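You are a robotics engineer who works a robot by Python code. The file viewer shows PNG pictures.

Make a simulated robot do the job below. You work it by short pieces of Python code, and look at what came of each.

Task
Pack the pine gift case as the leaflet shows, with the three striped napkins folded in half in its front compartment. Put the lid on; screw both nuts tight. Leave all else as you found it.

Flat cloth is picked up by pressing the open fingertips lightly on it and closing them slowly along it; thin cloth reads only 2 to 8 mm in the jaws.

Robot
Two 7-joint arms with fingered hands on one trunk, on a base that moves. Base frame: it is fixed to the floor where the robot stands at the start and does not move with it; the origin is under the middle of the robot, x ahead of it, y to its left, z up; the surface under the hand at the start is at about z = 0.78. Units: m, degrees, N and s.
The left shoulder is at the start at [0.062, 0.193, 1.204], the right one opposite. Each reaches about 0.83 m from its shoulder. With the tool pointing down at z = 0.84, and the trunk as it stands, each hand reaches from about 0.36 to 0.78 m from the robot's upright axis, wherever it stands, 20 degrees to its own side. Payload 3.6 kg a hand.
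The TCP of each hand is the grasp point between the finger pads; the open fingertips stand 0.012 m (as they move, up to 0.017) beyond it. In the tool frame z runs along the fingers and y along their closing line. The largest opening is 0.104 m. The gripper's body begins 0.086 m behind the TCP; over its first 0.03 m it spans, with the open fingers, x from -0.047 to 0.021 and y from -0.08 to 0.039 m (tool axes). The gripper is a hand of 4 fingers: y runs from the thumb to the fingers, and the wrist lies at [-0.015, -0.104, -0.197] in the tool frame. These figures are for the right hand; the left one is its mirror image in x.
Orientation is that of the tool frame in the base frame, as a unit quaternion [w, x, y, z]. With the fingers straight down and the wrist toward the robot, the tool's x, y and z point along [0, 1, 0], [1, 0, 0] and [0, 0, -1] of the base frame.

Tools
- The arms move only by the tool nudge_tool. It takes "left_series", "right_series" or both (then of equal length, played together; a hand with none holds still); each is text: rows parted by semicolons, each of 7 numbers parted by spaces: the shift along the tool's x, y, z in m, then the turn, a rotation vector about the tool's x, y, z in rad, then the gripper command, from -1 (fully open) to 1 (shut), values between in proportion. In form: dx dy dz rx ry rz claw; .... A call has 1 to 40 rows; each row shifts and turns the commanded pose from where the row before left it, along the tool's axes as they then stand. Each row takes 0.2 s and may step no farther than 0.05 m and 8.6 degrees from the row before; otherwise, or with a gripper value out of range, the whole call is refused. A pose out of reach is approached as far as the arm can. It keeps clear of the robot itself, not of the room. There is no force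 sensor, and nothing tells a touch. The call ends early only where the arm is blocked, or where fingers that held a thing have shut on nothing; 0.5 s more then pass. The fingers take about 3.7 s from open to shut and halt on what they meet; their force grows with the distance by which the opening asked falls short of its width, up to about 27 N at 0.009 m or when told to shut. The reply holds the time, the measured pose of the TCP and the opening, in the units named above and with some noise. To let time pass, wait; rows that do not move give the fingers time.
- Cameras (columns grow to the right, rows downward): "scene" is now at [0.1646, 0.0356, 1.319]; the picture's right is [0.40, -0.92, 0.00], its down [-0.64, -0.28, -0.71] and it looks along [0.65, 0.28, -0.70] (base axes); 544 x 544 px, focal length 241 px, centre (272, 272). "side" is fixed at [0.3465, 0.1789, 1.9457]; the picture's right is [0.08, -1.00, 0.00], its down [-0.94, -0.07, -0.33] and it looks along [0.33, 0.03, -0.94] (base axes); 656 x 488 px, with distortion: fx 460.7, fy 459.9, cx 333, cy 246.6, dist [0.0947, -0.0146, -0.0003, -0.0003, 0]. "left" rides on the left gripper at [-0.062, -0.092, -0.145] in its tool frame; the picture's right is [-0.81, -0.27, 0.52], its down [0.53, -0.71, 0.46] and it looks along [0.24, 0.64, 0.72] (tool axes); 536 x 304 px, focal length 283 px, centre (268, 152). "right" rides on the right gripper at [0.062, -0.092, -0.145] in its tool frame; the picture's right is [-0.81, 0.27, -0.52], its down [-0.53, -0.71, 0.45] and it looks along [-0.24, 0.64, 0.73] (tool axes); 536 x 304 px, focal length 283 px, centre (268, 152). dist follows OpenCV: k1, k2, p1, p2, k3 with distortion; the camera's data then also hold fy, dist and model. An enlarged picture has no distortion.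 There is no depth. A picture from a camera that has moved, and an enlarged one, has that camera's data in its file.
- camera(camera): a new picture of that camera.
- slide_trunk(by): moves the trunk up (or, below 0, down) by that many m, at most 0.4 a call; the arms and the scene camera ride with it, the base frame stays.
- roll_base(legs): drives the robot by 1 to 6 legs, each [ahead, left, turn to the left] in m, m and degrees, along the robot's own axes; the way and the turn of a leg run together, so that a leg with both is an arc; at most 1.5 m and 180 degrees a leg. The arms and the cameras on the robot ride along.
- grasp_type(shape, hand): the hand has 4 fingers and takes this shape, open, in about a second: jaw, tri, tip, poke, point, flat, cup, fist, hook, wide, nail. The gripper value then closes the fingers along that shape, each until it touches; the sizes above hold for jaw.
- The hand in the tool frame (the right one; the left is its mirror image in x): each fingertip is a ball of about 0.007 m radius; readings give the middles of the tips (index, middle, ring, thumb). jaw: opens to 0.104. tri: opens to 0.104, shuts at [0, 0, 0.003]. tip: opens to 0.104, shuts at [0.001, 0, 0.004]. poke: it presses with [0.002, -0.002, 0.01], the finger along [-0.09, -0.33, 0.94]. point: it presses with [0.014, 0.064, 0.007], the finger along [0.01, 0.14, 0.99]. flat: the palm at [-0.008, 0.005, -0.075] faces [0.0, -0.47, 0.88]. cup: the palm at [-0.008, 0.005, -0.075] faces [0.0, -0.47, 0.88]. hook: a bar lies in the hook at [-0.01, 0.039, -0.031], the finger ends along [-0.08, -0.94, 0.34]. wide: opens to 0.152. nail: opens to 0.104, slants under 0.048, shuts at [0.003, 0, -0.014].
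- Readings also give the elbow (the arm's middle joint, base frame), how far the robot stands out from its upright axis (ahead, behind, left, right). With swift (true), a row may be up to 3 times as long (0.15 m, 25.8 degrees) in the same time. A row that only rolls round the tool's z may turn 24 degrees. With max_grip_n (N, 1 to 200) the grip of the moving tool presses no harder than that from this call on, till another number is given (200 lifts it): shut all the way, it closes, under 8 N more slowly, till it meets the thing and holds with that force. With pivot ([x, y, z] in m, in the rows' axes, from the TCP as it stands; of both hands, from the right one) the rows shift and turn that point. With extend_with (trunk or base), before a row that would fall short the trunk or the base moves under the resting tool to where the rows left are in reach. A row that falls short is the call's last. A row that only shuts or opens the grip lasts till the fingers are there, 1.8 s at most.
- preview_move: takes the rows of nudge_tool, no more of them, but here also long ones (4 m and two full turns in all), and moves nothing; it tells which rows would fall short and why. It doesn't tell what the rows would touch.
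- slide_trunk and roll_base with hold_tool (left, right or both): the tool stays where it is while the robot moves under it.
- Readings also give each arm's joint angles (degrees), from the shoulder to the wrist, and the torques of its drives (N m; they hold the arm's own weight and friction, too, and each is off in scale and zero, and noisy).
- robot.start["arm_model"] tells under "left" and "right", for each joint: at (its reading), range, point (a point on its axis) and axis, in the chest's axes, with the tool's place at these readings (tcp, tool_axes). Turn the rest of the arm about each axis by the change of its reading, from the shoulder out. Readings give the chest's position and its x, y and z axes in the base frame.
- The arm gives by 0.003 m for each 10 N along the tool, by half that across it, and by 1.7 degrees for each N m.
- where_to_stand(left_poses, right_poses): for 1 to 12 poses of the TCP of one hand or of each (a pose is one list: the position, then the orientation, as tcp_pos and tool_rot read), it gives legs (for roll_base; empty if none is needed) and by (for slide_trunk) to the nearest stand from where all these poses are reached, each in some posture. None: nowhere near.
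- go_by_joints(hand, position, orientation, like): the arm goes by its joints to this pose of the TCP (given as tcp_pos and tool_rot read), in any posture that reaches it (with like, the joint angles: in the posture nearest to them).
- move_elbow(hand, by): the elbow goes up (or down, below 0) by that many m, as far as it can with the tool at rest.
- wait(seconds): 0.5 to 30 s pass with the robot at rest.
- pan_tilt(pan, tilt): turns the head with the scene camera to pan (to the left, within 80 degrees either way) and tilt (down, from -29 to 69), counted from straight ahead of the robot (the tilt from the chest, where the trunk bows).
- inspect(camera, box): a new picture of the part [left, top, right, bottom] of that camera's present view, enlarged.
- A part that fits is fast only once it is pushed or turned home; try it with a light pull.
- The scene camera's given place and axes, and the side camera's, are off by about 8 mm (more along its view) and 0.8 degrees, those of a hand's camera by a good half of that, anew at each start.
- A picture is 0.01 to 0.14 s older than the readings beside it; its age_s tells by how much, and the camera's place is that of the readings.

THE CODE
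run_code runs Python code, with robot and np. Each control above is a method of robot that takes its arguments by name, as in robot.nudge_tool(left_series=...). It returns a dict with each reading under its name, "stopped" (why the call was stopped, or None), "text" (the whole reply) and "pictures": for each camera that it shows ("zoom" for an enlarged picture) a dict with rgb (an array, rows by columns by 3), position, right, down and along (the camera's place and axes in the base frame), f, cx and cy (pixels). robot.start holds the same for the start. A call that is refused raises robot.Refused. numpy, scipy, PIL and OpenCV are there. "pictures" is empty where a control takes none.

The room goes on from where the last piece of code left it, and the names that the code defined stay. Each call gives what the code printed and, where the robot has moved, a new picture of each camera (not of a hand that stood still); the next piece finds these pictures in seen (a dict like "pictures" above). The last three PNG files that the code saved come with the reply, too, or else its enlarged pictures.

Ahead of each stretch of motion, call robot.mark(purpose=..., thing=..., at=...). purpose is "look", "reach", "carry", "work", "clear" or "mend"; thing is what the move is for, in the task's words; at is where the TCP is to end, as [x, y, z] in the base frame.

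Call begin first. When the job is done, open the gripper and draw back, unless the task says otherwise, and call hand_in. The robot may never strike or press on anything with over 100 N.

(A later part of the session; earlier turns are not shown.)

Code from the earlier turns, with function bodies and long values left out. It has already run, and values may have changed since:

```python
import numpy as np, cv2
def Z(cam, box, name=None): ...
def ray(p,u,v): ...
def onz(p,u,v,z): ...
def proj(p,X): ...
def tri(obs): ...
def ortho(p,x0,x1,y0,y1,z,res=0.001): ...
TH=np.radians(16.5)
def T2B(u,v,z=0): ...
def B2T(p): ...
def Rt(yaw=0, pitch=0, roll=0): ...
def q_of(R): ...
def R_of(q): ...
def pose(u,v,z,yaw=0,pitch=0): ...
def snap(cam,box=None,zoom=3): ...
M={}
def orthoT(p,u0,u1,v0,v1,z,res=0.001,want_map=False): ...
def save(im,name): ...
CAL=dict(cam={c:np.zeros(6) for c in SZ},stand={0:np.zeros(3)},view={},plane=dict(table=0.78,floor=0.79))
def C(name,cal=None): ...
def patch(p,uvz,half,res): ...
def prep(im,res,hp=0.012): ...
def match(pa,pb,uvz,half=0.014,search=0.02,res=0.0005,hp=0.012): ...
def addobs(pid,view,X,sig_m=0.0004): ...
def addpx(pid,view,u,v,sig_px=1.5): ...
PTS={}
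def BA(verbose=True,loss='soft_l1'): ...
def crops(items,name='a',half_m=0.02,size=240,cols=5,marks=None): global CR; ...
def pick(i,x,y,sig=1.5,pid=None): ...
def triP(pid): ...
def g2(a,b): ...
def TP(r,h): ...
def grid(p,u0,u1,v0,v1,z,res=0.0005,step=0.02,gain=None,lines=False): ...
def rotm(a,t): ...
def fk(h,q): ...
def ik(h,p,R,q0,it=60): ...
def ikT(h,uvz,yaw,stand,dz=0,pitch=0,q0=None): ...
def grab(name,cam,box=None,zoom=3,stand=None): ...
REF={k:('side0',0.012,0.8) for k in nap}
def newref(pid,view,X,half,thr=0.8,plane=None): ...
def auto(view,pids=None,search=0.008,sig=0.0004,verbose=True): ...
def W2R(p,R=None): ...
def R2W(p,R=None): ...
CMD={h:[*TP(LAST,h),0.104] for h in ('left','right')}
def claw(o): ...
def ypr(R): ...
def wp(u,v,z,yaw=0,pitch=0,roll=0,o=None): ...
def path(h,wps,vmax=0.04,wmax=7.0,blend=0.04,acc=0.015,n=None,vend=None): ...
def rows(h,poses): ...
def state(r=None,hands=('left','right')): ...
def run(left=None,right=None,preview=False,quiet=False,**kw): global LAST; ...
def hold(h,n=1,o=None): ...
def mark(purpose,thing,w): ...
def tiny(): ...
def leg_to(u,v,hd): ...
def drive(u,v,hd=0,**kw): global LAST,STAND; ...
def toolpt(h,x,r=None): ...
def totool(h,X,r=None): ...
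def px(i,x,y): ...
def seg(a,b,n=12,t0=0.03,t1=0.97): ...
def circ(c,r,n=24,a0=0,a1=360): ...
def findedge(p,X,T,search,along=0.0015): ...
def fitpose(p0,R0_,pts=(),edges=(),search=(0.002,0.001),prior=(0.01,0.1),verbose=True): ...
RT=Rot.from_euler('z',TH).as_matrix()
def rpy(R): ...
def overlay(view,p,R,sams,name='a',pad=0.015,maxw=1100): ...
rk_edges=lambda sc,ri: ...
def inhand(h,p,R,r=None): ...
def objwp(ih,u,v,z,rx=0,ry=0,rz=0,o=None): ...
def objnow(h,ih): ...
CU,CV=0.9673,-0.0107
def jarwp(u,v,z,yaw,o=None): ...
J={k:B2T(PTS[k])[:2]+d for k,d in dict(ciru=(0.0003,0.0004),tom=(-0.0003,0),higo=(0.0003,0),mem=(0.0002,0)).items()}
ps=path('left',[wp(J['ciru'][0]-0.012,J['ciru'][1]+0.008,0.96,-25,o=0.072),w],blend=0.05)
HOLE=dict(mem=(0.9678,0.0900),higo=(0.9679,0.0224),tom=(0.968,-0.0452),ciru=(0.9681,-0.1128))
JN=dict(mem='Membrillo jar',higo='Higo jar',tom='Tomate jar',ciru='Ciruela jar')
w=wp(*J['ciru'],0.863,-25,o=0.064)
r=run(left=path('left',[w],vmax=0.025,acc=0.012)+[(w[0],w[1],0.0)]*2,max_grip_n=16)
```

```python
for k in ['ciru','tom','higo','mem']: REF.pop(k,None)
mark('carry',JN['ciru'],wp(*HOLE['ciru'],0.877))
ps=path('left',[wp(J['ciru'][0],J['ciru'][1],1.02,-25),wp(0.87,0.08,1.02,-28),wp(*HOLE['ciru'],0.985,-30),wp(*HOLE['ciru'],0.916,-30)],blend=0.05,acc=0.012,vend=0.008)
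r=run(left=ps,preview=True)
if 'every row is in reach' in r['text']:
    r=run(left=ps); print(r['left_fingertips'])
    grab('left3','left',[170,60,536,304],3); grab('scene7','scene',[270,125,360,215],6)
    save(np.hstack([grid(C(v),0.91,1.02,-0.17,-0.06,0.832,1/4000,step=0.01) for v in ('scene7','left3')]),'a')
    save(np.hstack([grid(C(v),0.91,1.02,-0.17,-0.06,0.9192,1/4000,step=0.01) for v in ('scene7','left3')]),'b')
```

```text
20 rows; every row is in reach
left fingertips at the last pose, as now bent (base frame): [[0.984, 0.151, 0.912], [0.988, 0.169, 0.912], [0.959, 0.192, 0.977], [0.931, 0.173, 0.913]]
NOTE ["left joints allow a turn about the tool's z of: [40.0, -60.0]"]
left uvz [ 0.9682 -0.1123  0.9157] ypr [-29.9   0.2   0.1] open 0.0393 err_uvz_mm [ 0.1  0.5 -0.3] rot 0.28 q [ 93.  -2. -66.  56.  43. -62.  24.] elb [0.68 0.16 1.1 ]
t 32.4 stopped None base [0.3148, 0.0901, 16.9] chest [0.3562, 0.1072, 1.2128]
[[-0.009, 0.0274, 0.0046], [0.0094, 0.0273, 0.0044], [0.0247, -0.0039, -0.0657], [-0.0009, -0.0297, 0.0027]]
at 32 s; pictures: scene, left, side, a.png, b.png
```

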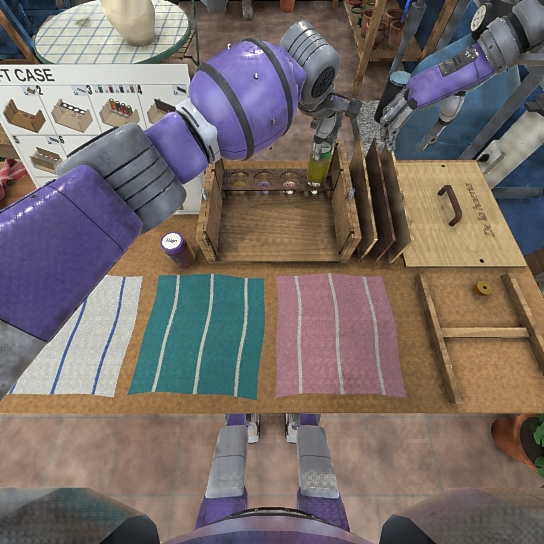

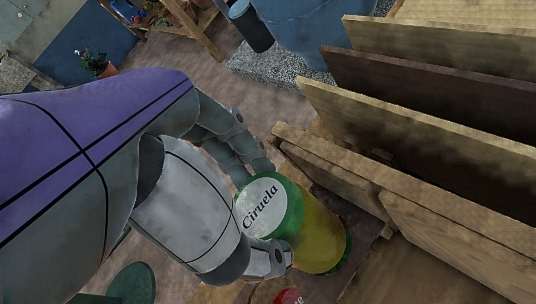

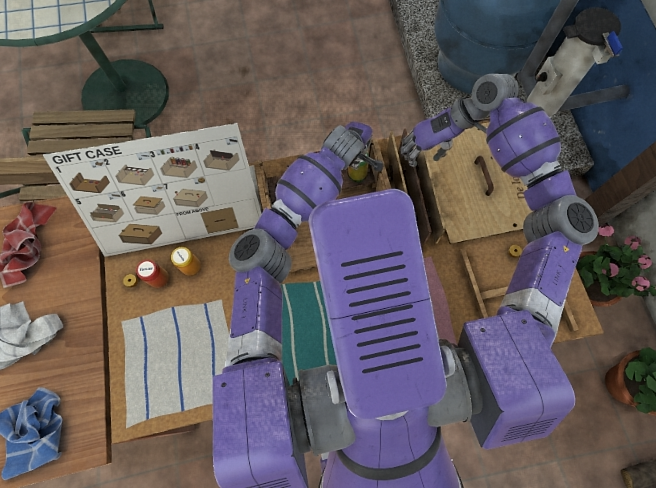

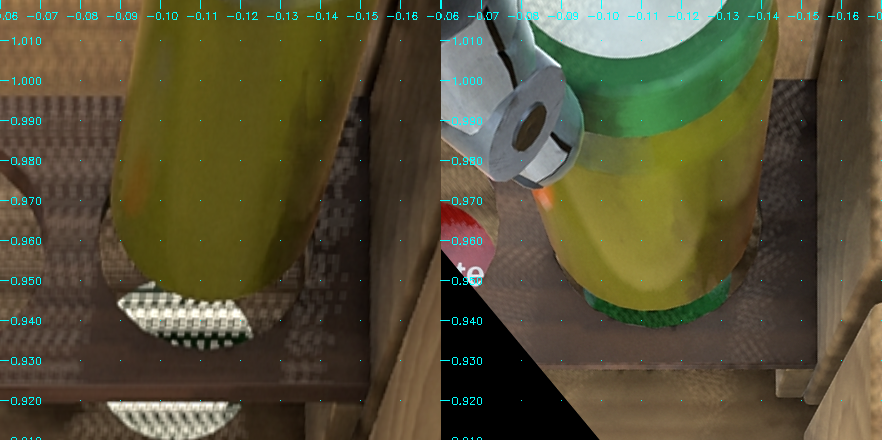

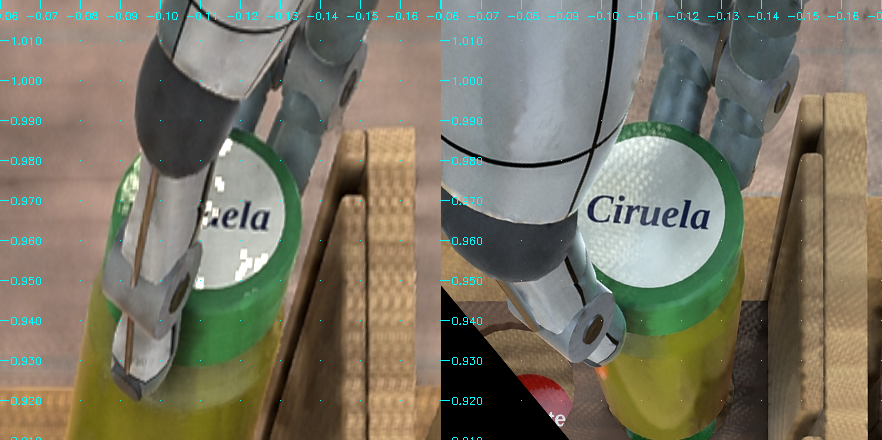

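```python
def jar_down(k):
    mark('carry',JN[k],wp(*HOLE[k],0.877))
    w=wp(HOLE[k][0],HOLE[k][1]-0.0004,0.8772,-30)
    r=run(left=path('left',[w],vmax=0.014,acc=0.007))
    return abs((TP(r,'left')[0]-w[0])[2])<0.003 and not r['stopped']
def jar_next(k,nk):
    mark('clear',JN[k],wp(*HOLE[k],0.95))
    run(left=hold('left',1,0.064),quiet=True)
    mark('reach',JN[nk],wp(*J[nk],0.863))
    w=wp(*J[nk],0.863,-25,o=0.068)
    ps=path('left',[wp(*HOLE[k],0.965,-30,o=0.068),wp(J[nk][0],J[nk][1],0.965,-25),w],blend=0.04,acc=0.012,vend=0.01)
    r=run(left=ps+[(w[0],w[1],0.0)]*2,max_grip_n=16); print(r['left_fingertips']); return r
if jar_down('ciru'):
    jar_next('ciru','tom')
    a=Z('scene',[215,140,345,215],'a')
```

```text
NOTE ["left joints allow a turn about the tool's z of: [30.0, -50.0]"]
left uvz [ 0.9678 -0.1129  0.8771] ypr [-29.9   0.2   0. ] open 0.039 err_uvz_mm [-0.3  0.3 -0.1] rot 0.2 q [ 93.  -2. -75.  52.  48. -54.  26.] elb [0.68 0.16 1.1 ]
t 33.7 stopped None base [0.3148, 0.0901, 16.9] chest [0.3562, 0.1072, 1.213]
NOTE ["left joints allow a turn about the tool's z of: [30.0, -50.0]"]
NOTE ["left joints allow a turn about the tool's z of: [100.0, -10.0]"]
left uvz [0.7971 0.4561 0.8636] ypr [-25.2   0.3  -0.1] open 0.0398 err_uvz_mm [-0.1  0.   0.6] rot 0.44 q [ 67.  84. -64.  88. 109. -35. -37.] elb [0.44 0.5  1.17]
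t 42.0 stopped None base [0.3148, 0.0901, 16.9] chest [0.3561, 0.1071, 1.2128]
[[-0.0095, 0.026, 0.0047], [0.0097, 0.0267, 0.004], [0.0251, -0.0065, -0.0609], [0.0001, -0.0298, 0.0034]]
at 42 s; pictures: scene, left, side, a.png
```

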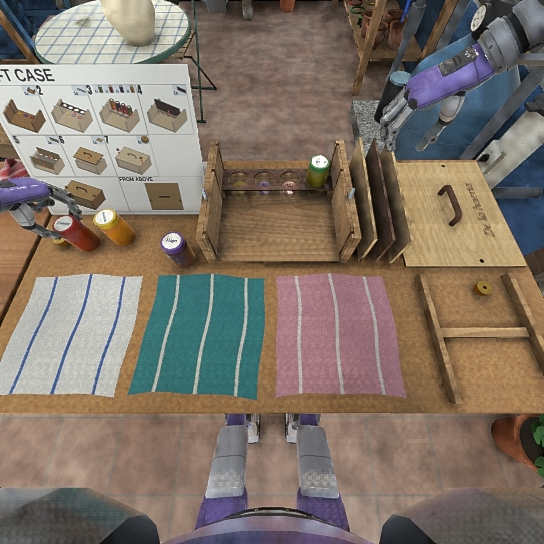

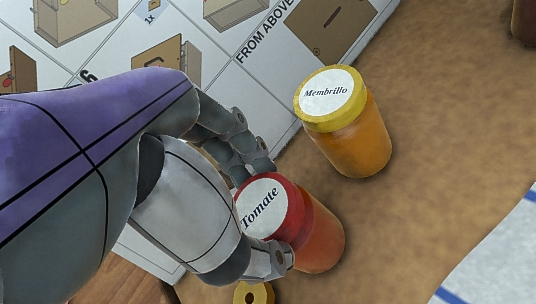

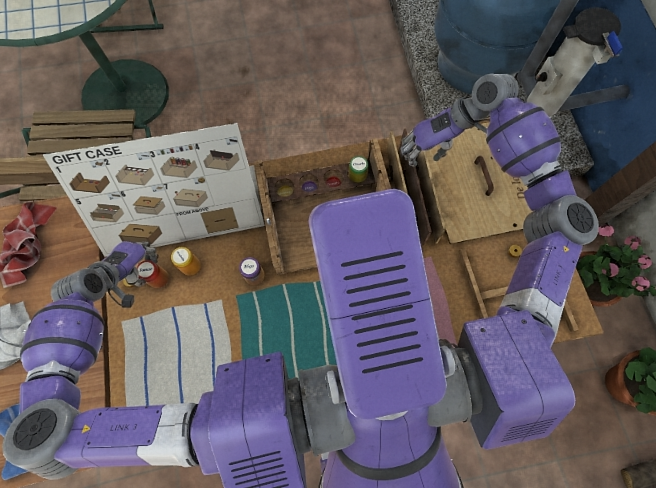

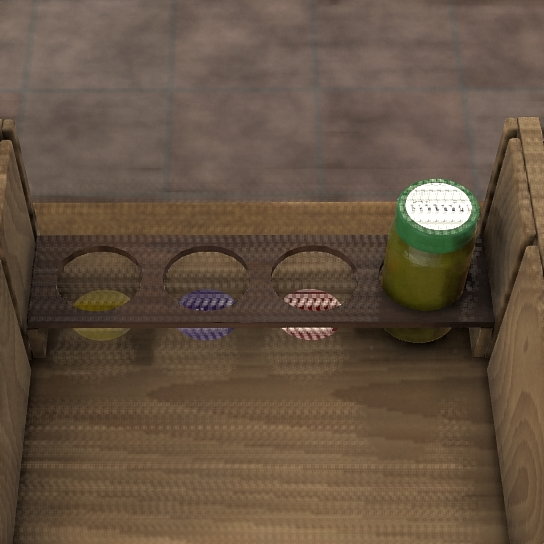

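```python
def jar_carry(k):
    mark('carry',JN[k],wp(*HOLE[k],0.877))
    mid=wp(0.86,0.14,1.02,-28) if k!='higo' else wp(0.85,0.12,1.02,-28)
    ps=path('left',[wp(J[k][0],J[k][1],1.02,-25),mid,wp(*HOLE[k],1.005,-30),wp(HOLE[k][0],HOLE[k][1]-0.0004,0.916,-30)],blend=0.04,acc=0.012,vend=0.008)
    r=run(left=ps,preview=True)
    if 'every row is in reach' not in r['text']: return
    r=run(left=ps); print(r['left_fingertips'])
    v=HOLE[k][1]; uv=proj(C('scene3'),T2B(0.968,v,0.84))[0]; x=272+(uv[0]-M['scene3']['cx'])/5
    grab('lj','left',[200,150,400,304],3); grab('sj','scene',[x-45,125,x+45,215],6)
    ims=[]
    for vw in ('sj','lj'):
        im=grid(C(vw),0.92,1.01,v-0.05,v+0.05,0.832,1/4000,step=0.01); c=(200,int(round((1.01-HOLE[k][0])*4000)))
        for a_ in np.radians(np.arange(0,360,10)): cv2.circle(im,(int(c[0]+100*np.cos(a_)),int(c[1]+100*np.sin(a_))),1,(255,0,255),-1)
        ims.append(im)
    save(np.hstack(ims),'a')
jar_carry('tom')
```

```text
23 rows; every row is in reach
left fingertips at the last pose, as now bent (base frame): [[0.964, 0.216, 0.912], [0.969, 0.233, 0.912], [0.94, 0.257, 0.978], [0.911, 0.238, 0.913]]
NOTE ["left joints allow a turn about the tool's z of: [50.0, -80.0]"]
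left uvz [ 0.9682 -0.0458  0.916 ] ypr [-29.9   0.1   0.2] open 0.0387 err_uvz_mm [ 0.2 -0.2  0. ] rot 0.26 q [ 94.  11. -71.  67.  50. -60.  25.] elb [0.68 0.23 1.1 ]
t 47.1 stopped None base [0.3148, 0.0901, 16.9] chest [0.3561, 0.1071, 1.2134]
[[-0.0095, 0.026, 0.0047], [0.0093, 0.0259, 0.0034], [0.0255, -0.0039, -0.066], [-0.0005, -0.0318, 0.0025]]
at 47 s; pictures: scene, left, side, a.png
```

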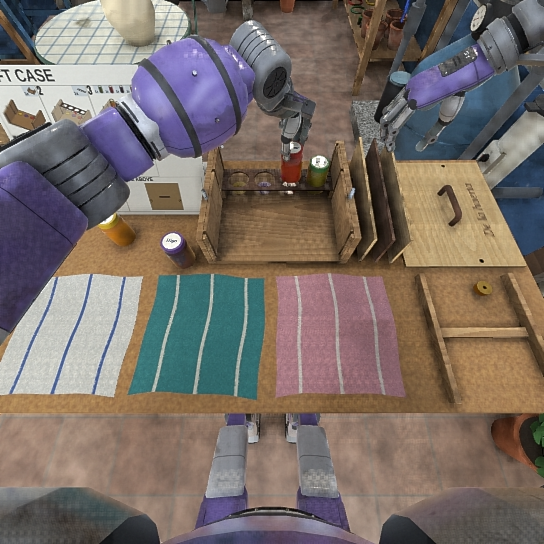

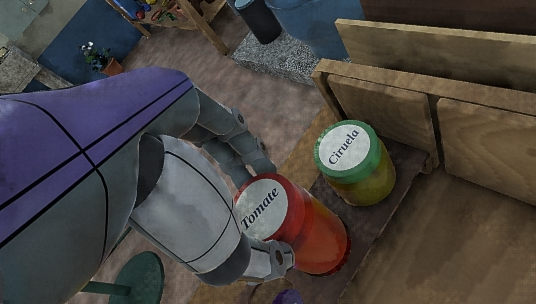

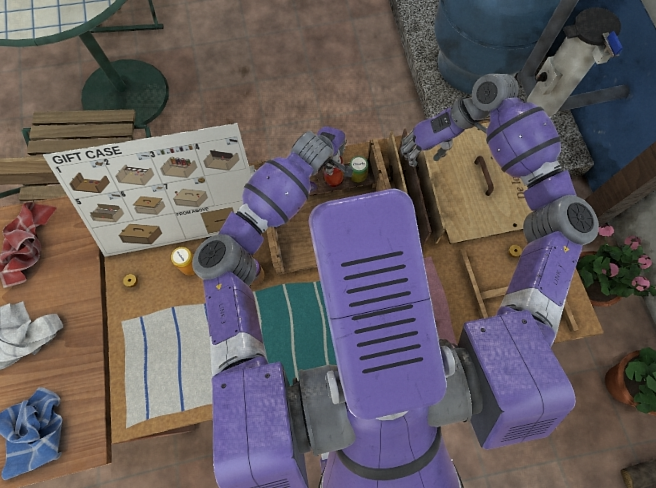

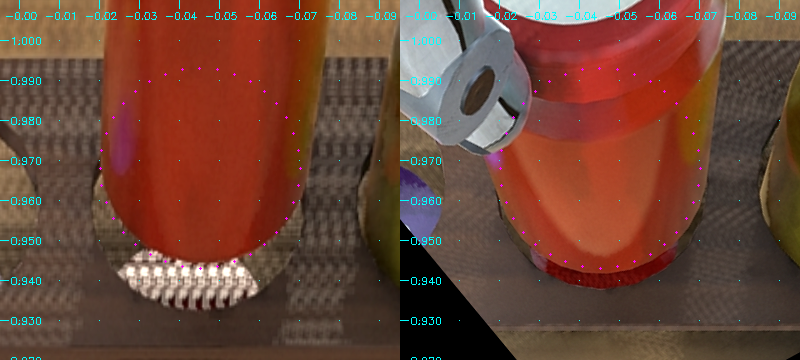

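```python
HOLE['tom']=(0.9684,-0.0448)
if jar_down('tom'):
    r=jar_next('tom','higo')
    if 0.036<r['left_opening']<0.044 and not r['stopped']: jar_carry('higo')
```

```text
NOTE ["left joints allow a turn about the tool's z of: [40.0, -80.0]"]
left uvz [ 0.9688 -0.0446  0.8771] ypr [-29.9   0.1   0.2] open 0.0387 err_uvz_mm [ 0.4  0.6 -0.1] rot 0.26 q [ 91.  10. -73.  64.  49. -56.  24.] elb [0.68 0.22 1.09]
t 48.3 stopped None base [0.3148, 0.0901, 16.9] chest [0.3561, 0.1073, 1.2132]
NOTE ["left joints allow a turn about the tool's z of: [40.0, -80.0]"]
NOTE ["left joints allow a turn about the tool's z of: [210.0, -120.0]"]
left uvz [0.7513 0.2133 0.8632] ypr [-25.1   0.3   0. ] open 0.04 err_uvz_mm [0.  0.4 0.2] rot 0.34 q [ 68.  73. -68. 128.  42. -48.  40.] elb [0.48 0.48 1.12]
t 55.5 stopped None base [0.3148, 0.0901, 16.9] chest [0.3562, 0.1072, 1.2122]
[[-0.0094, 0.0259, 0.0044], [0.0095, 0.0268, 0.004], [0.025, -0.0064, -0.0621], [-0.0001, -0.0298, 0.003]]
17 rows; every row is in reach
left fingertips at the last pose, as now bent (base frame): [[0.944, 0.281, 0.912], [0.949, 0.298, 0.912], [0.92, 0.322, 0.978], [0.892, 0.303, 0.913]]
NOTE ["left joints allow a turn about the tool's z of: [50.0, -100.0]"]
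left uvz [0.9675 0.0224 0.9164] ypr [-29.9   0.2   0. ] open 0.0398 err_uvz_mm [-0.4  0.4  0.4] rot 0.2 q [ 92.  22. -69.  74.  54. -60.  21.] elb [0.67 0.28 1.1 ]
t 59.4 stopped None base [0.3148, 0.0901, 16.9] chest [0.3564, 0.1072, 1.2123]
[[-0.0081, 0.0265, 0.0038], [0.0103, 0.0273, 0.0043], [0.0253, -0.0044, -0.0656], [0.0011, -0.0303, 0.003]]
at 59 s; pictures: scene, left, side, a.png
```

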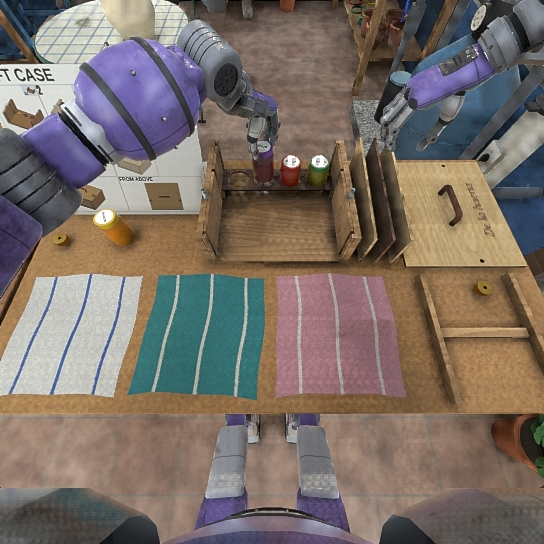

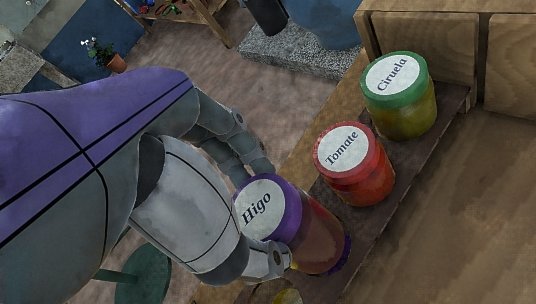

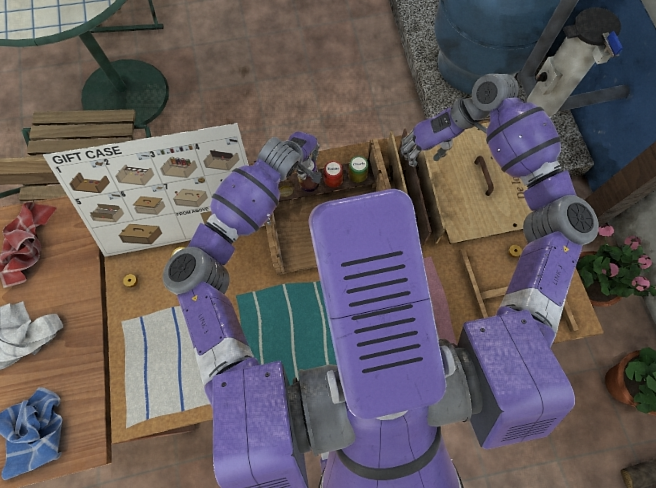

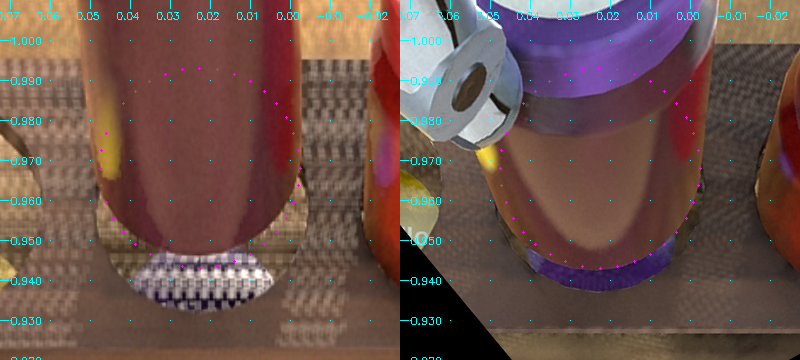

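```python
HOLE['higo']=(0.9682,0.0217)
if jar_down('higo'):
    r=jar_next('higo','mem')
    if 0.036<r['left_opening']<0.044 and not r['stopped']: jar_carry('mem')
```

```text
NOTE ["left joints allow a turn about the tool's z of: [50.0, -90.0]"]
left uvz [0.9686 0.0223 0.8772] ypr [-29.9   0.2   0. ] open 0.0398 err_uvz_mm [0.4 1.  0. ] rot 0.2 q [ 90.  20. -72.  71.  53. -55.  20.] elb [0.67 0.28 1.09]
t 60.7 stopped None base [0.3148, 0.0901, 16.9] chest [0.3563, 0.1072, 1.2126]
NOTE ["left joints allow a turn about the tool's z of: [50.0, -90.0]"]
NOTE ["left joints allow a turn about the tool's z of: [150.0, -170.0]"]
left uvz [0.8132 0.3732 0.864 ] ypr [-25.    0.2   0. ] open 0.0403 err_uvz_mm [0.1 0.5 1. ] rot 0.16 q [ 69.  79. -63.  99.  84. -36.  -9.] elb [0.46 0.5  1.15]
t 68.0 stopped None base [0.3148, 0.0901, 16.9] chest [0.3563, 0.1072, 1.2123]
[[-0.0078, 0.0271, 0.0042], [0.0089, 0.0267, 0.0039], [0.025, -0.0059, -0.0629], [0.0003, -0.0302, 0.0028]]
19 rows; every row is in reach
left fingertips at the last pose, as now bent (base frame): [[0.926, 0.346, 0.913], [0.93, 0.363, 0.913], [0.902, 0.386, 0.98], [0.873, 0.368, 0.914]]
NOTE ["left joints allow a turn about the tool's z of: [60.0, -110.0]"]
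left uvz [0.9682 0.0897 0.9168] ypr [-29.8   0.3   0. ] open 0.0395 err_uvz_mm [0.4 0.1 0.8] rot 0.37 q [ 90.  30. -66.  78.  58. -59.  14.] elb [0.65 0.33 1.1 ]
t 72.2 stopped None base [0.3148, 0.0901, 16.9] chest [0.3563, 0.1073, 1.2125]
[[-0.0087, 0.0256, 0.0045], [0.0091, 0.026, 0.0037], [0.0257, -0.0056, -0.0649], [0.0003, -0.0302, 0.0028]]
at 72 s; pictures: scene, left, side, a.png
```

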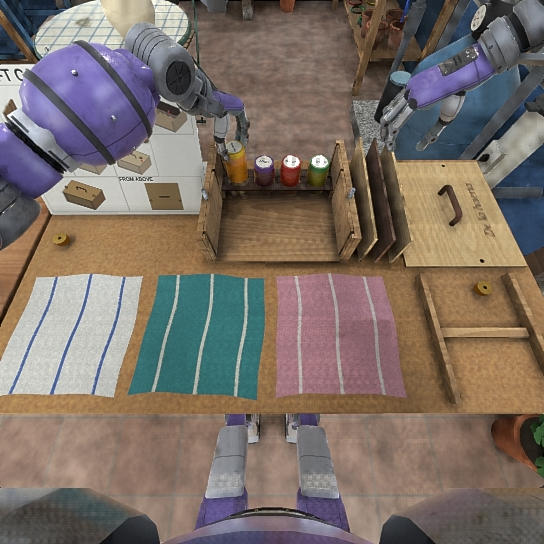

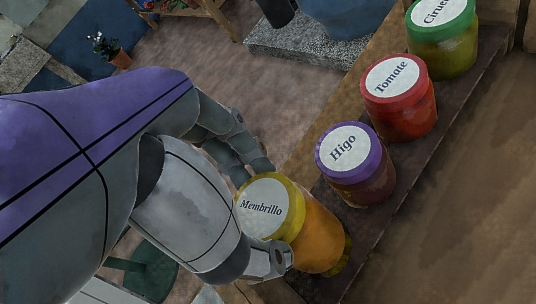

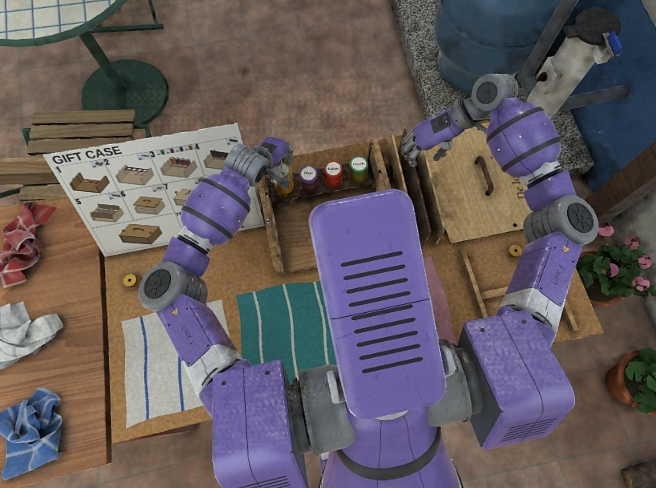

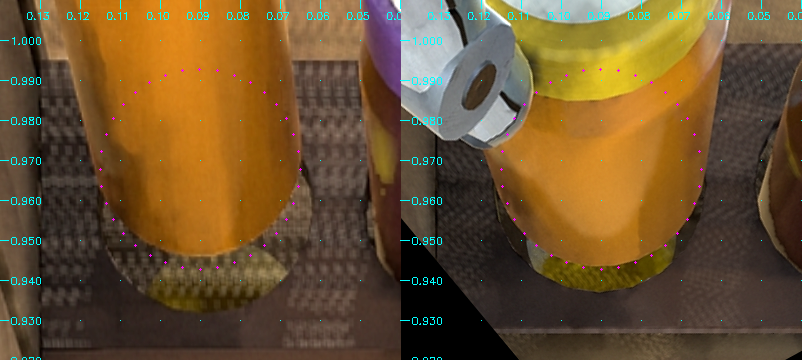

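```python
HOLE['mem']=(0.9675,0.0895)
ok=jar_down('mem'); print(ok)
def handcam(h,p,R):
    sx=-1 if h=='left' else 1
    p0,R0h=TP(robot.start,h); c=robot.start['pictures'][h]
    q={k:R@(R0h.T@np.array(c[k])) for k in ('right','down','along')}; q['position']=p+R@(R0h.T@(c['position']-p0)); q.update(f=282.8,cx=268,cy=152); return q
tg=[T2B(u,v,0.895) for u in (0.925,1.01) for v in (0.138,-0.159)]
best=[]
for u in np.arange(0.66,0.82,0.02):
  for v in np.arange(0.12,0.30,0.02):
    for z in (0.93,0.96,1.0):
      for yaw in (-30,-20,-10,0,10,20):
        uv=proj(handcam('left',T2B(u,v,z),Rt(yaw)),tg)
        m=min(np.minimum(uv[:,0]-np.where(uv[:,1]<100,215,290),np.minimum(uv[:,1],536-uv[:,0])).min(),(304-uv[:,1]).min())
        best.append((m,u,v,z,yaw,np.round(uv).tolist()))
best.sort(key=lambda b:-b[0])
for b in best[:6]: print(b)
for b in [b for b in best if b[2]>0.19][:4]: print(b)
tiny()
```

```text
NOTE ["left joints allow a turn about the tool's z of: [50.0, -110.0]"]
left uvz [0.9674 0.0899 0.8774] ypr [-29.8   0.3   0. ] open 0.0395 err_uvz_mm [-0.1  0.8  0.2] rot 0.37 q [ 88.  29. -69.  75.  57. -54.  14.] elb [0.65 0.32 1.08]
t 73.4 stopped None base [0.3148, 0.0901, 16.9] chest [0.3563, 0.1073, 1.2125]
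True
(np.float64(-37.998024923533166), np.float64(0.8000000000000002), np.float64(0.12), 1.0, 0, [[272.0, 153.0], [528.0, -13.0], [255.0, 110.0], [463.0, -38.0]])
(np.float64(-42.71147307912253), np.float64(0.7800000000000001), np.float64(0.12), 1.0, 0, [[268.0, 142.0], [510.0, -20.0], [252.0, 101.0], [451.0, -43.0]])
(np.float64(-43.10374688368063), np.float64(0.7400000000000001), np.float64(0.17999999999999997), 1.0, -20, [[256.0, 122.0], [403.0, -42.0], [228.0, 100.0], [356.0, -43.0]])
(np.float64(-43.25809962361092), np.float64(0.7200000000000001), np.float64(0.17999999999999997), 1.0, -20, [[248.0, 116.0], [391.0, -43.0], [223.0, 95.0], [347.0, -43.0]])
(np.float64(-43.38358240426584), np.float64(0.8000000000000002), np.float64(0.17999999999999997), 1.0, -20, [[281.0, 143.0], [447.0, -42.0], [247.0, 115.0], [388.0, -43.0]])
(np.float64(-43.855984128711924), np.float64(0.7400000000000001), np.float64(0.13999999999999999), 1.0, -10, [[253.0, 128.0], [436.0, -34.0], [232.0, 97.0], [387.0, -44.0]])
(np.float64(-43.968002939857485), np.float64(0.7200000000000001), np.float64(0.21999999999999995), 1.0, -30, [[246.0, 111.0], [357.0, -42.0], [215.0, 98.0], [315.0, -37.0]])
(np.float64(-47.03807434318435), np.float64(0.66), np.float64(0.23999999999999994), 1.0, -30, [[231.0, 92.0], [333.0, -47.0], [205.0, 82.0], [297.0, -41.0]])
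(np.float64(-48.583251870976255), np.float64(0.68), np.float64(0.23999999999999994), 1.0, -30, [[238.0, 94.0], [342.0, -49.0], [210.0, 84.0], [305.0, -43.0]])
(np.float64(-49.309267952797825), np.float64(0.8000000000000002), np.float64(0.21999999999999995), 1.0, -30, [[284.0, 128.0], [407.0, -49.0], [244.0, 111.0], [354.0, -42.0]])
at 73 s; pictures: scene, left, side, z.png
```

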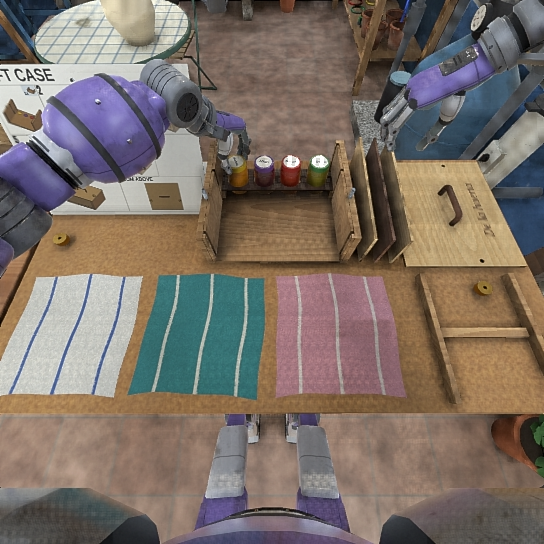

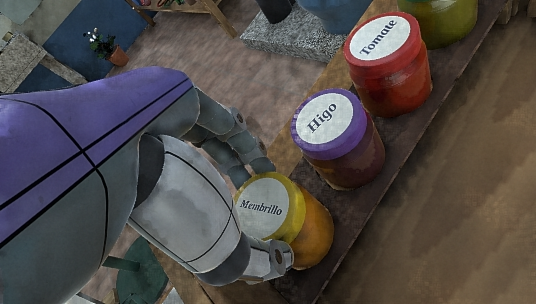

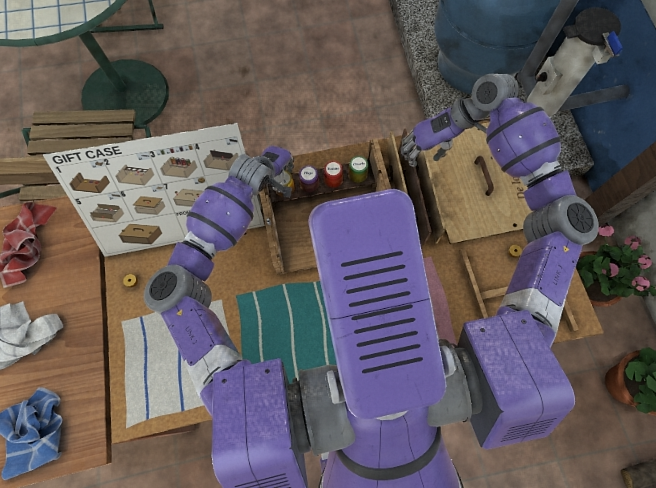

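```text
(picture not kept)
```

```python
best=[]
for u in np.arange(0.72,0.82,0.02):
  for v in np.arange(0.18,0.30,0.02):
    for z in (0.97,1.0):
      for yaw in (-60,-50,-40,-30,-20):
       for pit in (0,15):
        for roll in (0,-15):
         uv=proj(handcam('left',T2B(u,v,z),Rt(yaw,pit,roll)),tg)
         m=min(np.minimum(uv[:,0]-np.interp(uv[:,1],[65,100,130,304],[170,215,270,300]),np.minimum(uv[:,1],536-uv[:,0])).min(),(304-uv[:,1]).min())
         best.append((round(m),round(u,2),round(v,2),z,yaw,pit,roll,np.round(uv).tolist()))
best.sort(key=lambda b:-b[0])
for b in best[:8]: print(b)
grab('scene8','scene',[325,125,425,275],6)
save(np.hstack([grid(C(v),0.72,1.06,-0.31,-0.19,0.891,1/2500,step=0.02) for v in ('side1','scene8','right7')]),'a')
```

```text
(35, np.float64(0.8), np.float64(0.28), 1.0, -20, 15, -15, [[335.0, 141.0], [477.0, 37.0], [298.0, 123.0], [426.0, 35.0]])
(34, np.float64(0.76), np.float64(0.28), 1.0, -20, 15, -15, [[316.0, 132.0], [451.0, 36.0], [284.0, 116.0], [406.0, 34.0]])
(34, np.float64(0.78), np.float64(0.28), 1.0, -20, 15, -15, [[325.0, 136.0], [463.0, 37.0], [291.0, 119.0], [416.0, 34.0]])
(33, np.float64(0.72), np.float64(0.28), 1.0, -20, 15, -15, [[300.0, 124.0], [429.0, 35.0], [272.0, 110.0], [389.0, 33.0]])
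(33, np.float64(0.74), np.float64(0.28), 1.0, -20, 15, -15, [[308.0, 128.0], [439.0, 35.0], [278.0, 112.0], [398.0, 33.0]])
(23, np.float64(0.74), np.float64(0.26), 0.97, -20, 15, -15, [[291.0, 118.0], [431.0, 23.0], [262.0, 104.0], [389.0, 23.0]])
(23, np.float64(0.76), np.float64(0.26), 0.97, -20, 15, -15, [[299.0, 122.0], [443.0, 23.0], [268.0, 107.0], [398.0, 23.0]])
(23, np.float64(0.78), np.float64(0.26), 0.97, -20, 15, -15, [[308.0, 127.0], [456.0, 23.0], [275.0, 110.0], [407.0, 23.0]])
at 73 s; pictures: a.png
```

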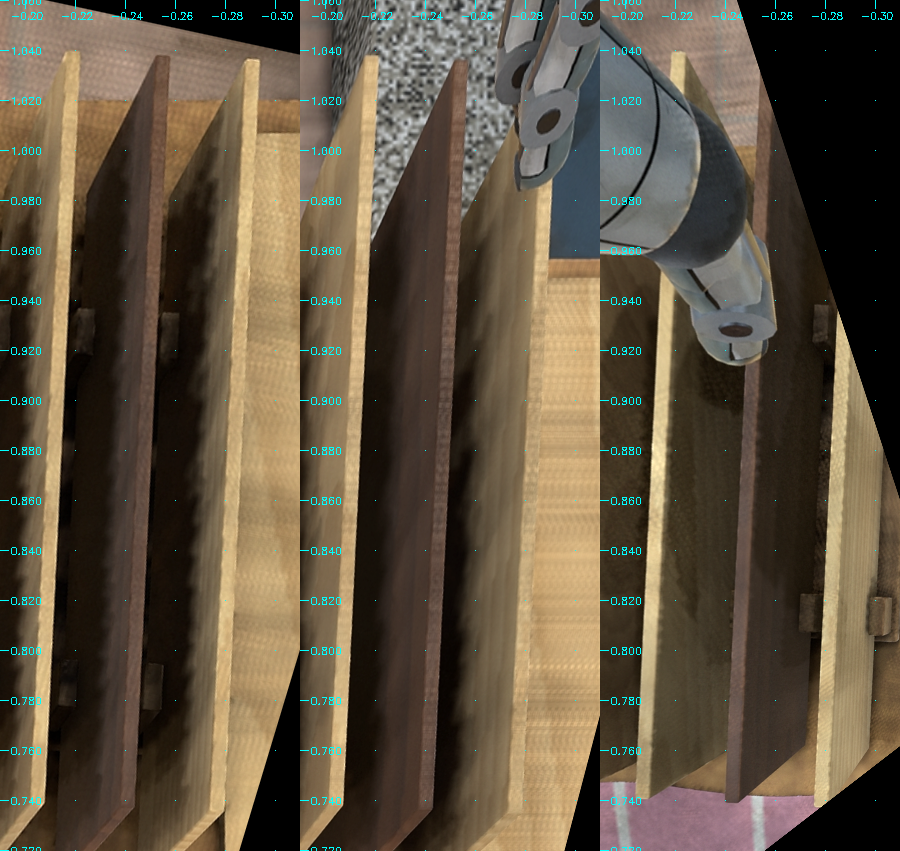

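```python
it=[]
for nm,(u0,v0,u1,v1) in dict(d=(0.7385,-0.2416,1.039,-0.2555)).items():
    for vw in ('side1','scene8','right7'):
        it+=[(nm+'Ft',vw,T2B(u0,v0,0.8875)),(nm+'Fb',vw,T2B(u0,v0,0.79)),(nm+'Bt',vw,T2B(u1,v1,0.8875)),('aFt',vw,T2B(0.7405,-0.2065,0.8875)),('cFt',vw,T2B(0.737,-0.2775,0.8875))]
crops(it,'a',half_m=0.012)
```

```text
at 73 s; pictures: a.png
```

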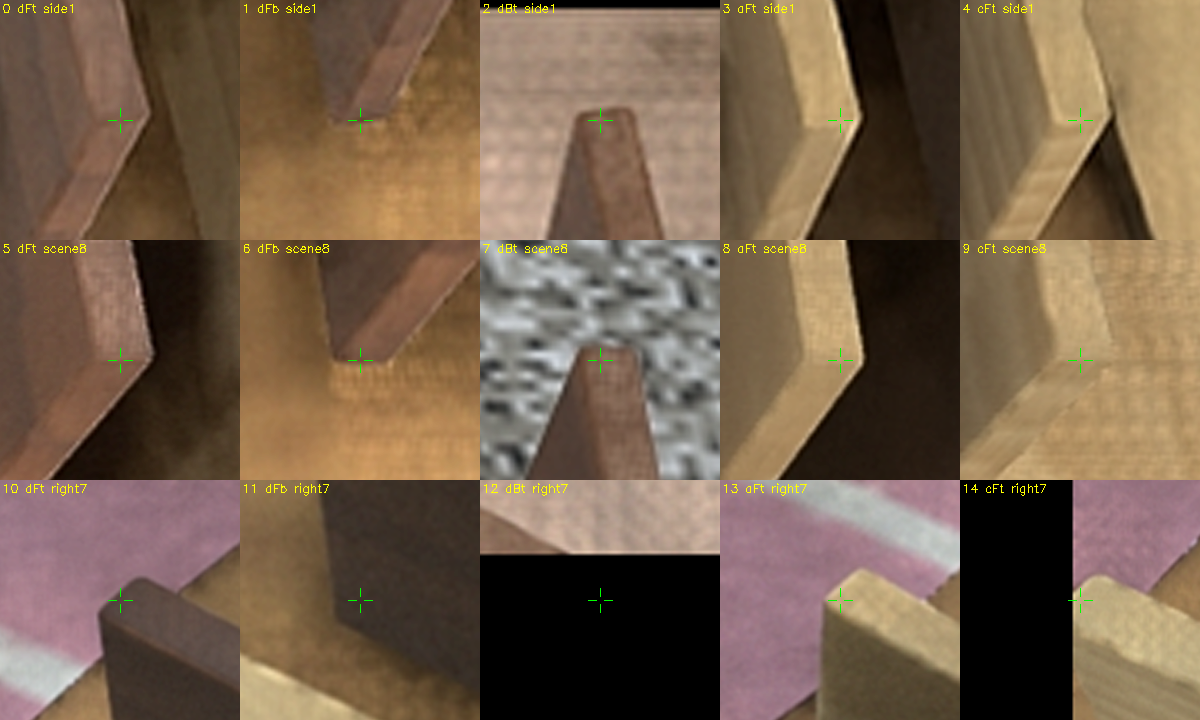

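```python
rest=wp(0.76,0.28,1.0,-20,15,-15,o=0.064)
mark('clear',JN['mem'],rest)
ps=hold('left',1,0.064)+path('left',[wp(*HOLE['mem'],0.965,-30,o=0.064),wp(0.88,0.14,0.99,-27,4,-4),rest],blend=0.04,acc=0.012)
r=run(left=ps)
mark('reach','dark divider',wp(0.8895,-0.2487,0.877))
r=robot.grasp_type(shape='tri',hand='right'); LAST=r; CMD['right'][2]=0.104; print(r['right_fingertips'],r['right_opening'])
grab('left4','left',[200,0,536,304],3); auto('left4')
w=wp(0.8895,-0.2487,0.915,87.35,o=0.016)
ps=path('right',[w],vmax=0.01,acc=0.006)
r=run(right=ps+[ps[-1]]); print(r['right_fingertips'])
grab('scene9','scene',[335,80,465,200],6)
def vgrid(p,u,v0,v1,z0,z1,res=1/4000,step=0.01):
    vs=np.arange(v1,v0,-res); zs=np.arange(z1,z0,-res); Zz,V=np.meshgrid(zs,vs,indexing='ij')
    X=np.stack([u*np.cos(TH)-V*np.sin(TH),u*np.sin(TH)+V*np.cos(TH),Zz],-1).reshape(-1,3); uv=proj(p,X).astype(np.float32)
    im=cv2.remap(p['rgb'],uv[:,0].reshape(V.shape),uv[:,1].reshape(V.shape),cv2.INTER_LINEAR)
    im=np.clip(im.astype(float)*min(2.0,220/max(1,np.percentile(im,99.5))),0,255).astype(np.uint8)
    for z in np.arange(np.ceil(z0/step)*step,z1,step):
        y=int(round((z1-z)/res)); cv2.putText(im,f'{z:.2f}',(2,y+4),cv2.FONT_HERSHEY_SIMPLEX,0.35,(0,255,255),1)
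        for v in np.arange(np.ceil(v0/step)*step,v1,step): cv2.circle(im,(int(round((v1-v)/res)),y),1,(0,255,255),-1)
    for v in np.arange(np.ceil(v0/step)*step,v1,step): cv2.putText(im,f'{v:.2f}',(int(round((v1-v)/res))-16,12),cv2.FONT_HERSHEY_SIMPLEX,0.33,(0,255,255),1)
    return im
save(vgrid(C('scene9'),0.880,-0.32,-0.19,0.87,1.0),'a')
```

```text
NOTE ["left joints allow a turn about the tool's z of: [0.0, 0.0]"]
left uvz [0.7596 0.2806 1.0015] ypr [-20.   15.2 -14.8] open 0.0655 err_uvz_mm [-0.4  0.6  1.5] rot 0.3 q [ 68.  98. -58. 126.  96. -21.   6.] elb [0.39 0.51 1.23]
t 77.4 stopped None base [0.3148, 0.0901, 16.8] chest [0.356, 0.1072, 1.2125]
[[0.0089, 0.0581, 0.0024], [-0.0089, 0.0581, 0.0035], [-0.0245, -0.007, -0.0519], [-0.0002, -0.0579, 0.0019]] 0.1005
left4 t3:-0.4,0.8(0.91)
NOTE ["right joints allow a turn about the tool's z of: [250.0, -50.0]"]
right uvz [ 0.8894 -0.2493  0.9152] ypr [87.3 -0.  -0.1] open 0.0177 err_uvz_mm [-0.1 -0.6  0.2] rot 0.13 q [ 89.  45. -60.  63. 105. -82. -76.] elb [ 0.61 -0.39  1.11]
t 80.4 stopped None base [0.3148, 0.0901, 16.9] chest [0.3561, 0.1072, 1.2125]
[[0.0093, 0.0144, 0.0041], [-0.0078, 0.0155, 0.0036], [-0.0243, -0.0073, -0.055], [-0.0008, -0.0154, 0.0028]]
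at 80 s; pictures: scene, right, left, side, a.png
```

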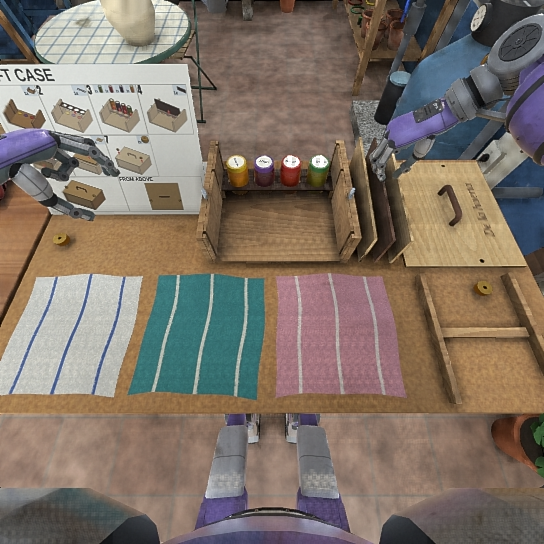

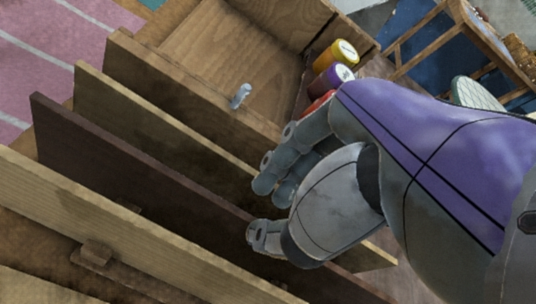

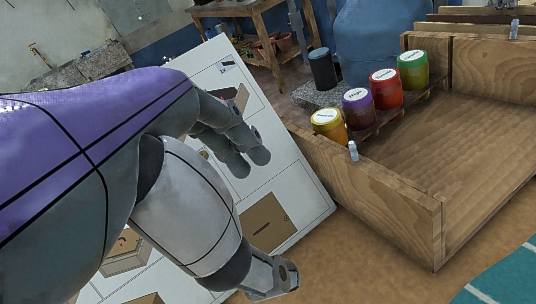

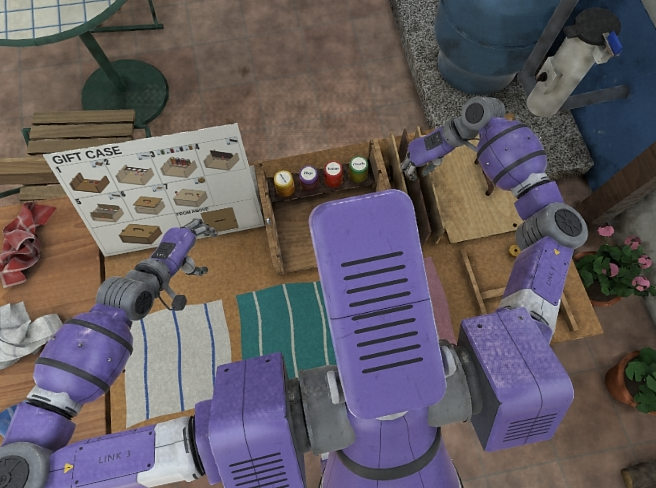

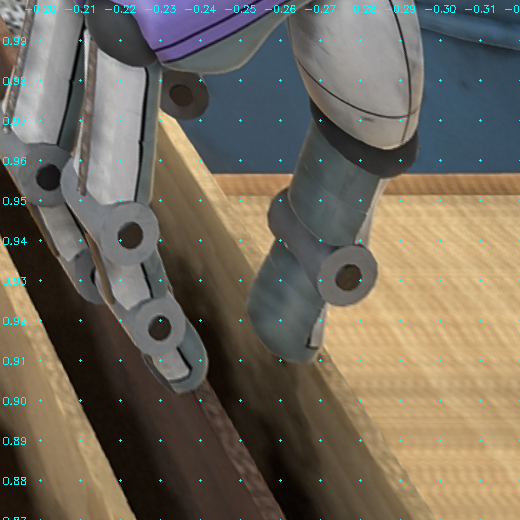

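```python
w=wp(0.8895,-0.2482,0.878,87.35,o=0.016)
r=run(right=path('right',[w],vmax=0.018,acc=0.01)+[(w[0],w[1],0.0)]*2,max_grip_n=20); print(r['right_fingertips'])
grab('right8','right',None,2)
save(M['right8']['rgb'],'a')
```

```text
NOTE ["right joints allow a turn about the tool's z of: [240.0, -40.0]"]
right uvz [ 0.8895 -0.2482  0.8783] ypr [87.3  0.1 -0.2] open 0.0005 err_uvz_mm [0.  0.  0.3] rot 0.26 q [ 86.  43. -60.  60. 104. -79. -80.] elb [ 0.61 -0.39  1.1 ]
t 83.3 stopped None base [0.3148, 0.0901, 16.9] chest [0.3561, 0.1072, 1.2125]
[[0.0091, 0.0061, 0.0022], [-0.0058, 0.006, 0.004], [-0.0246, -0.0074, -0.0616], [0.0018, -0.009, 0.0029]]
at 83 s; pictures: scene, right, side, a.png
```

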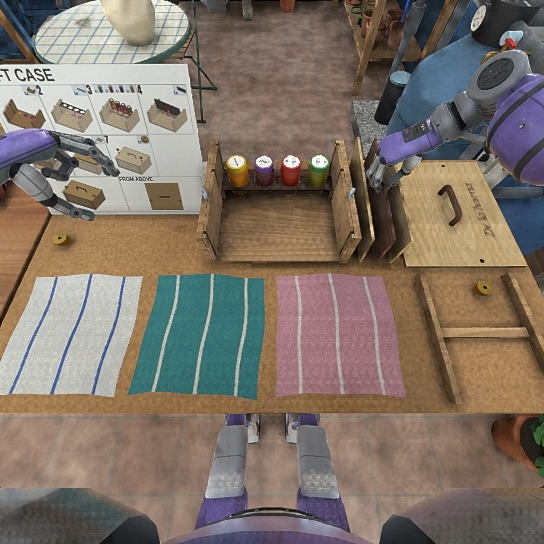

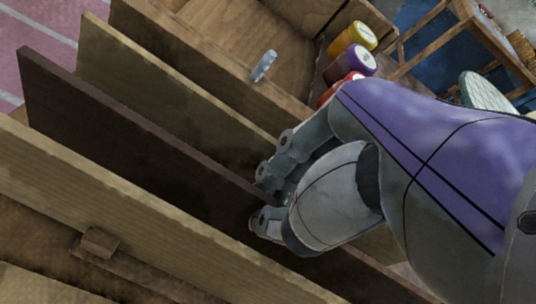

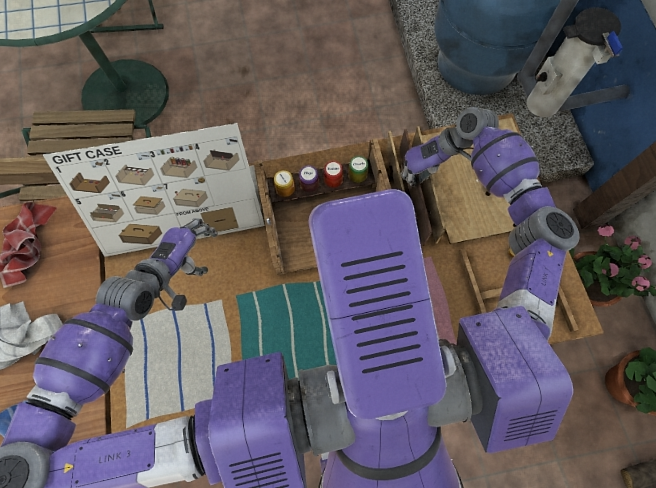

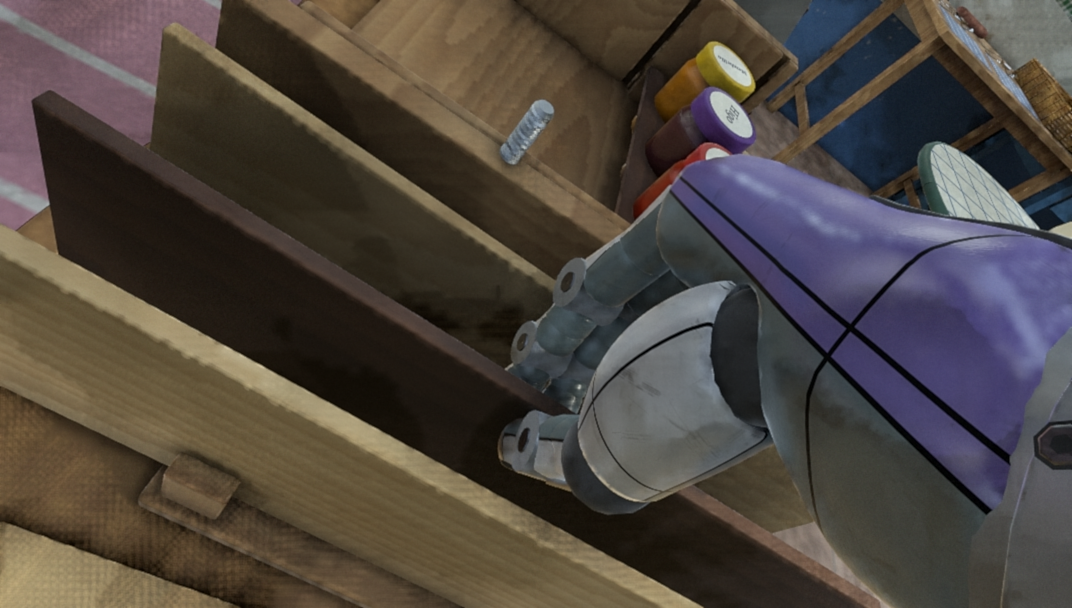

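```python
mark('carry','dark divider',wp(0.925,CV,0.881))
ps=path('right',[wp(0.8895,-0.2482,1.035,87.35),wp(0.926,CV,1.03,0),wp(0.926,CV,0.995,0)],blend=0.025,vmax=0.035,wmax=7,acc=0.009)
r=run(right=ps,preview=True)
print([np.round(np.r_[B2T(q[0]),ypr(q[1])[0]],3).tolist() for q in ps[4:9]])
r=run(right=ps); print(r['right_fingertips'])
def views_board(tag=''):
    grab('sb','scene',[190,70,380,200],6); grab('rb','right',None,3); grab('lb','left',[250,0,470,150],4); grab('db','side',[245,110,355,192],6)
views_board()
BL,BH,BT=0.1505,0.098,0.00275
def bcorn(s,f,t): return (f*BT,s*BL,-BH*(1-t))   # s:+1 left end, f:-1 near face, t:1 top
p0=toolpt('right',(0,-0.0015,-0.0103))
BC=dict(Lt=bcorn(1,-1,1),Lb=bcorn(1,-1,0),Rt=bcorn(-1,-1,1),Rb=bcorn(-1,-1,0))
crops([(k,v,p0+RT@np.array(x)) for v in ('sb','rb','lb','db') for k,x in BC.items()],'a',half_m=0.02,cols=4)
```

```text
21 rows; every row is in reach
right fingertips at the last pose, as now bent (base frame): [[0.893, 0.262, 0.992], [0.898, 0.248, 0.991], [0.891, 0.226, 1.057], [0.881, 0.25, 0.992]]
[[0.889, -0.249, 1.003, 87.339], [0.89, -0.244, 1.03, 86.811], [0.892, -0.228, 1.035, 79.867], [0.895, -0.209, 1.034, 72.923], [0.898, -0.191, 1.034, 65.979]]
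NOTE ["right joints allow a turn about the tool's z of: [90.0, -110.0]"]
right uvz [ 0.9259 -0.011   0.9951] ypr [ 0.1  0.3 -0. ] open 0.0 err_uvz_mm [-0.1 -0.3  0.1] rot 0.34 q [103.  22. -76.  92.  45. -85.  66.] elb [ 0.69 -0.28  1.15]
t 88.0 stopped None base [0.3148, 0.0901, 16.9] chest [0.3563, 0.1073, 1.2119]
[[0.0092, 0.0038, 0.0028], [-0.0078, 0.0063, 0.0039], [-0.0254, -0.0041, -0.0649], [-0.0039, -0.0105, 0.0038]]
at 88 s; pictures: scene, right, side, a.png
```

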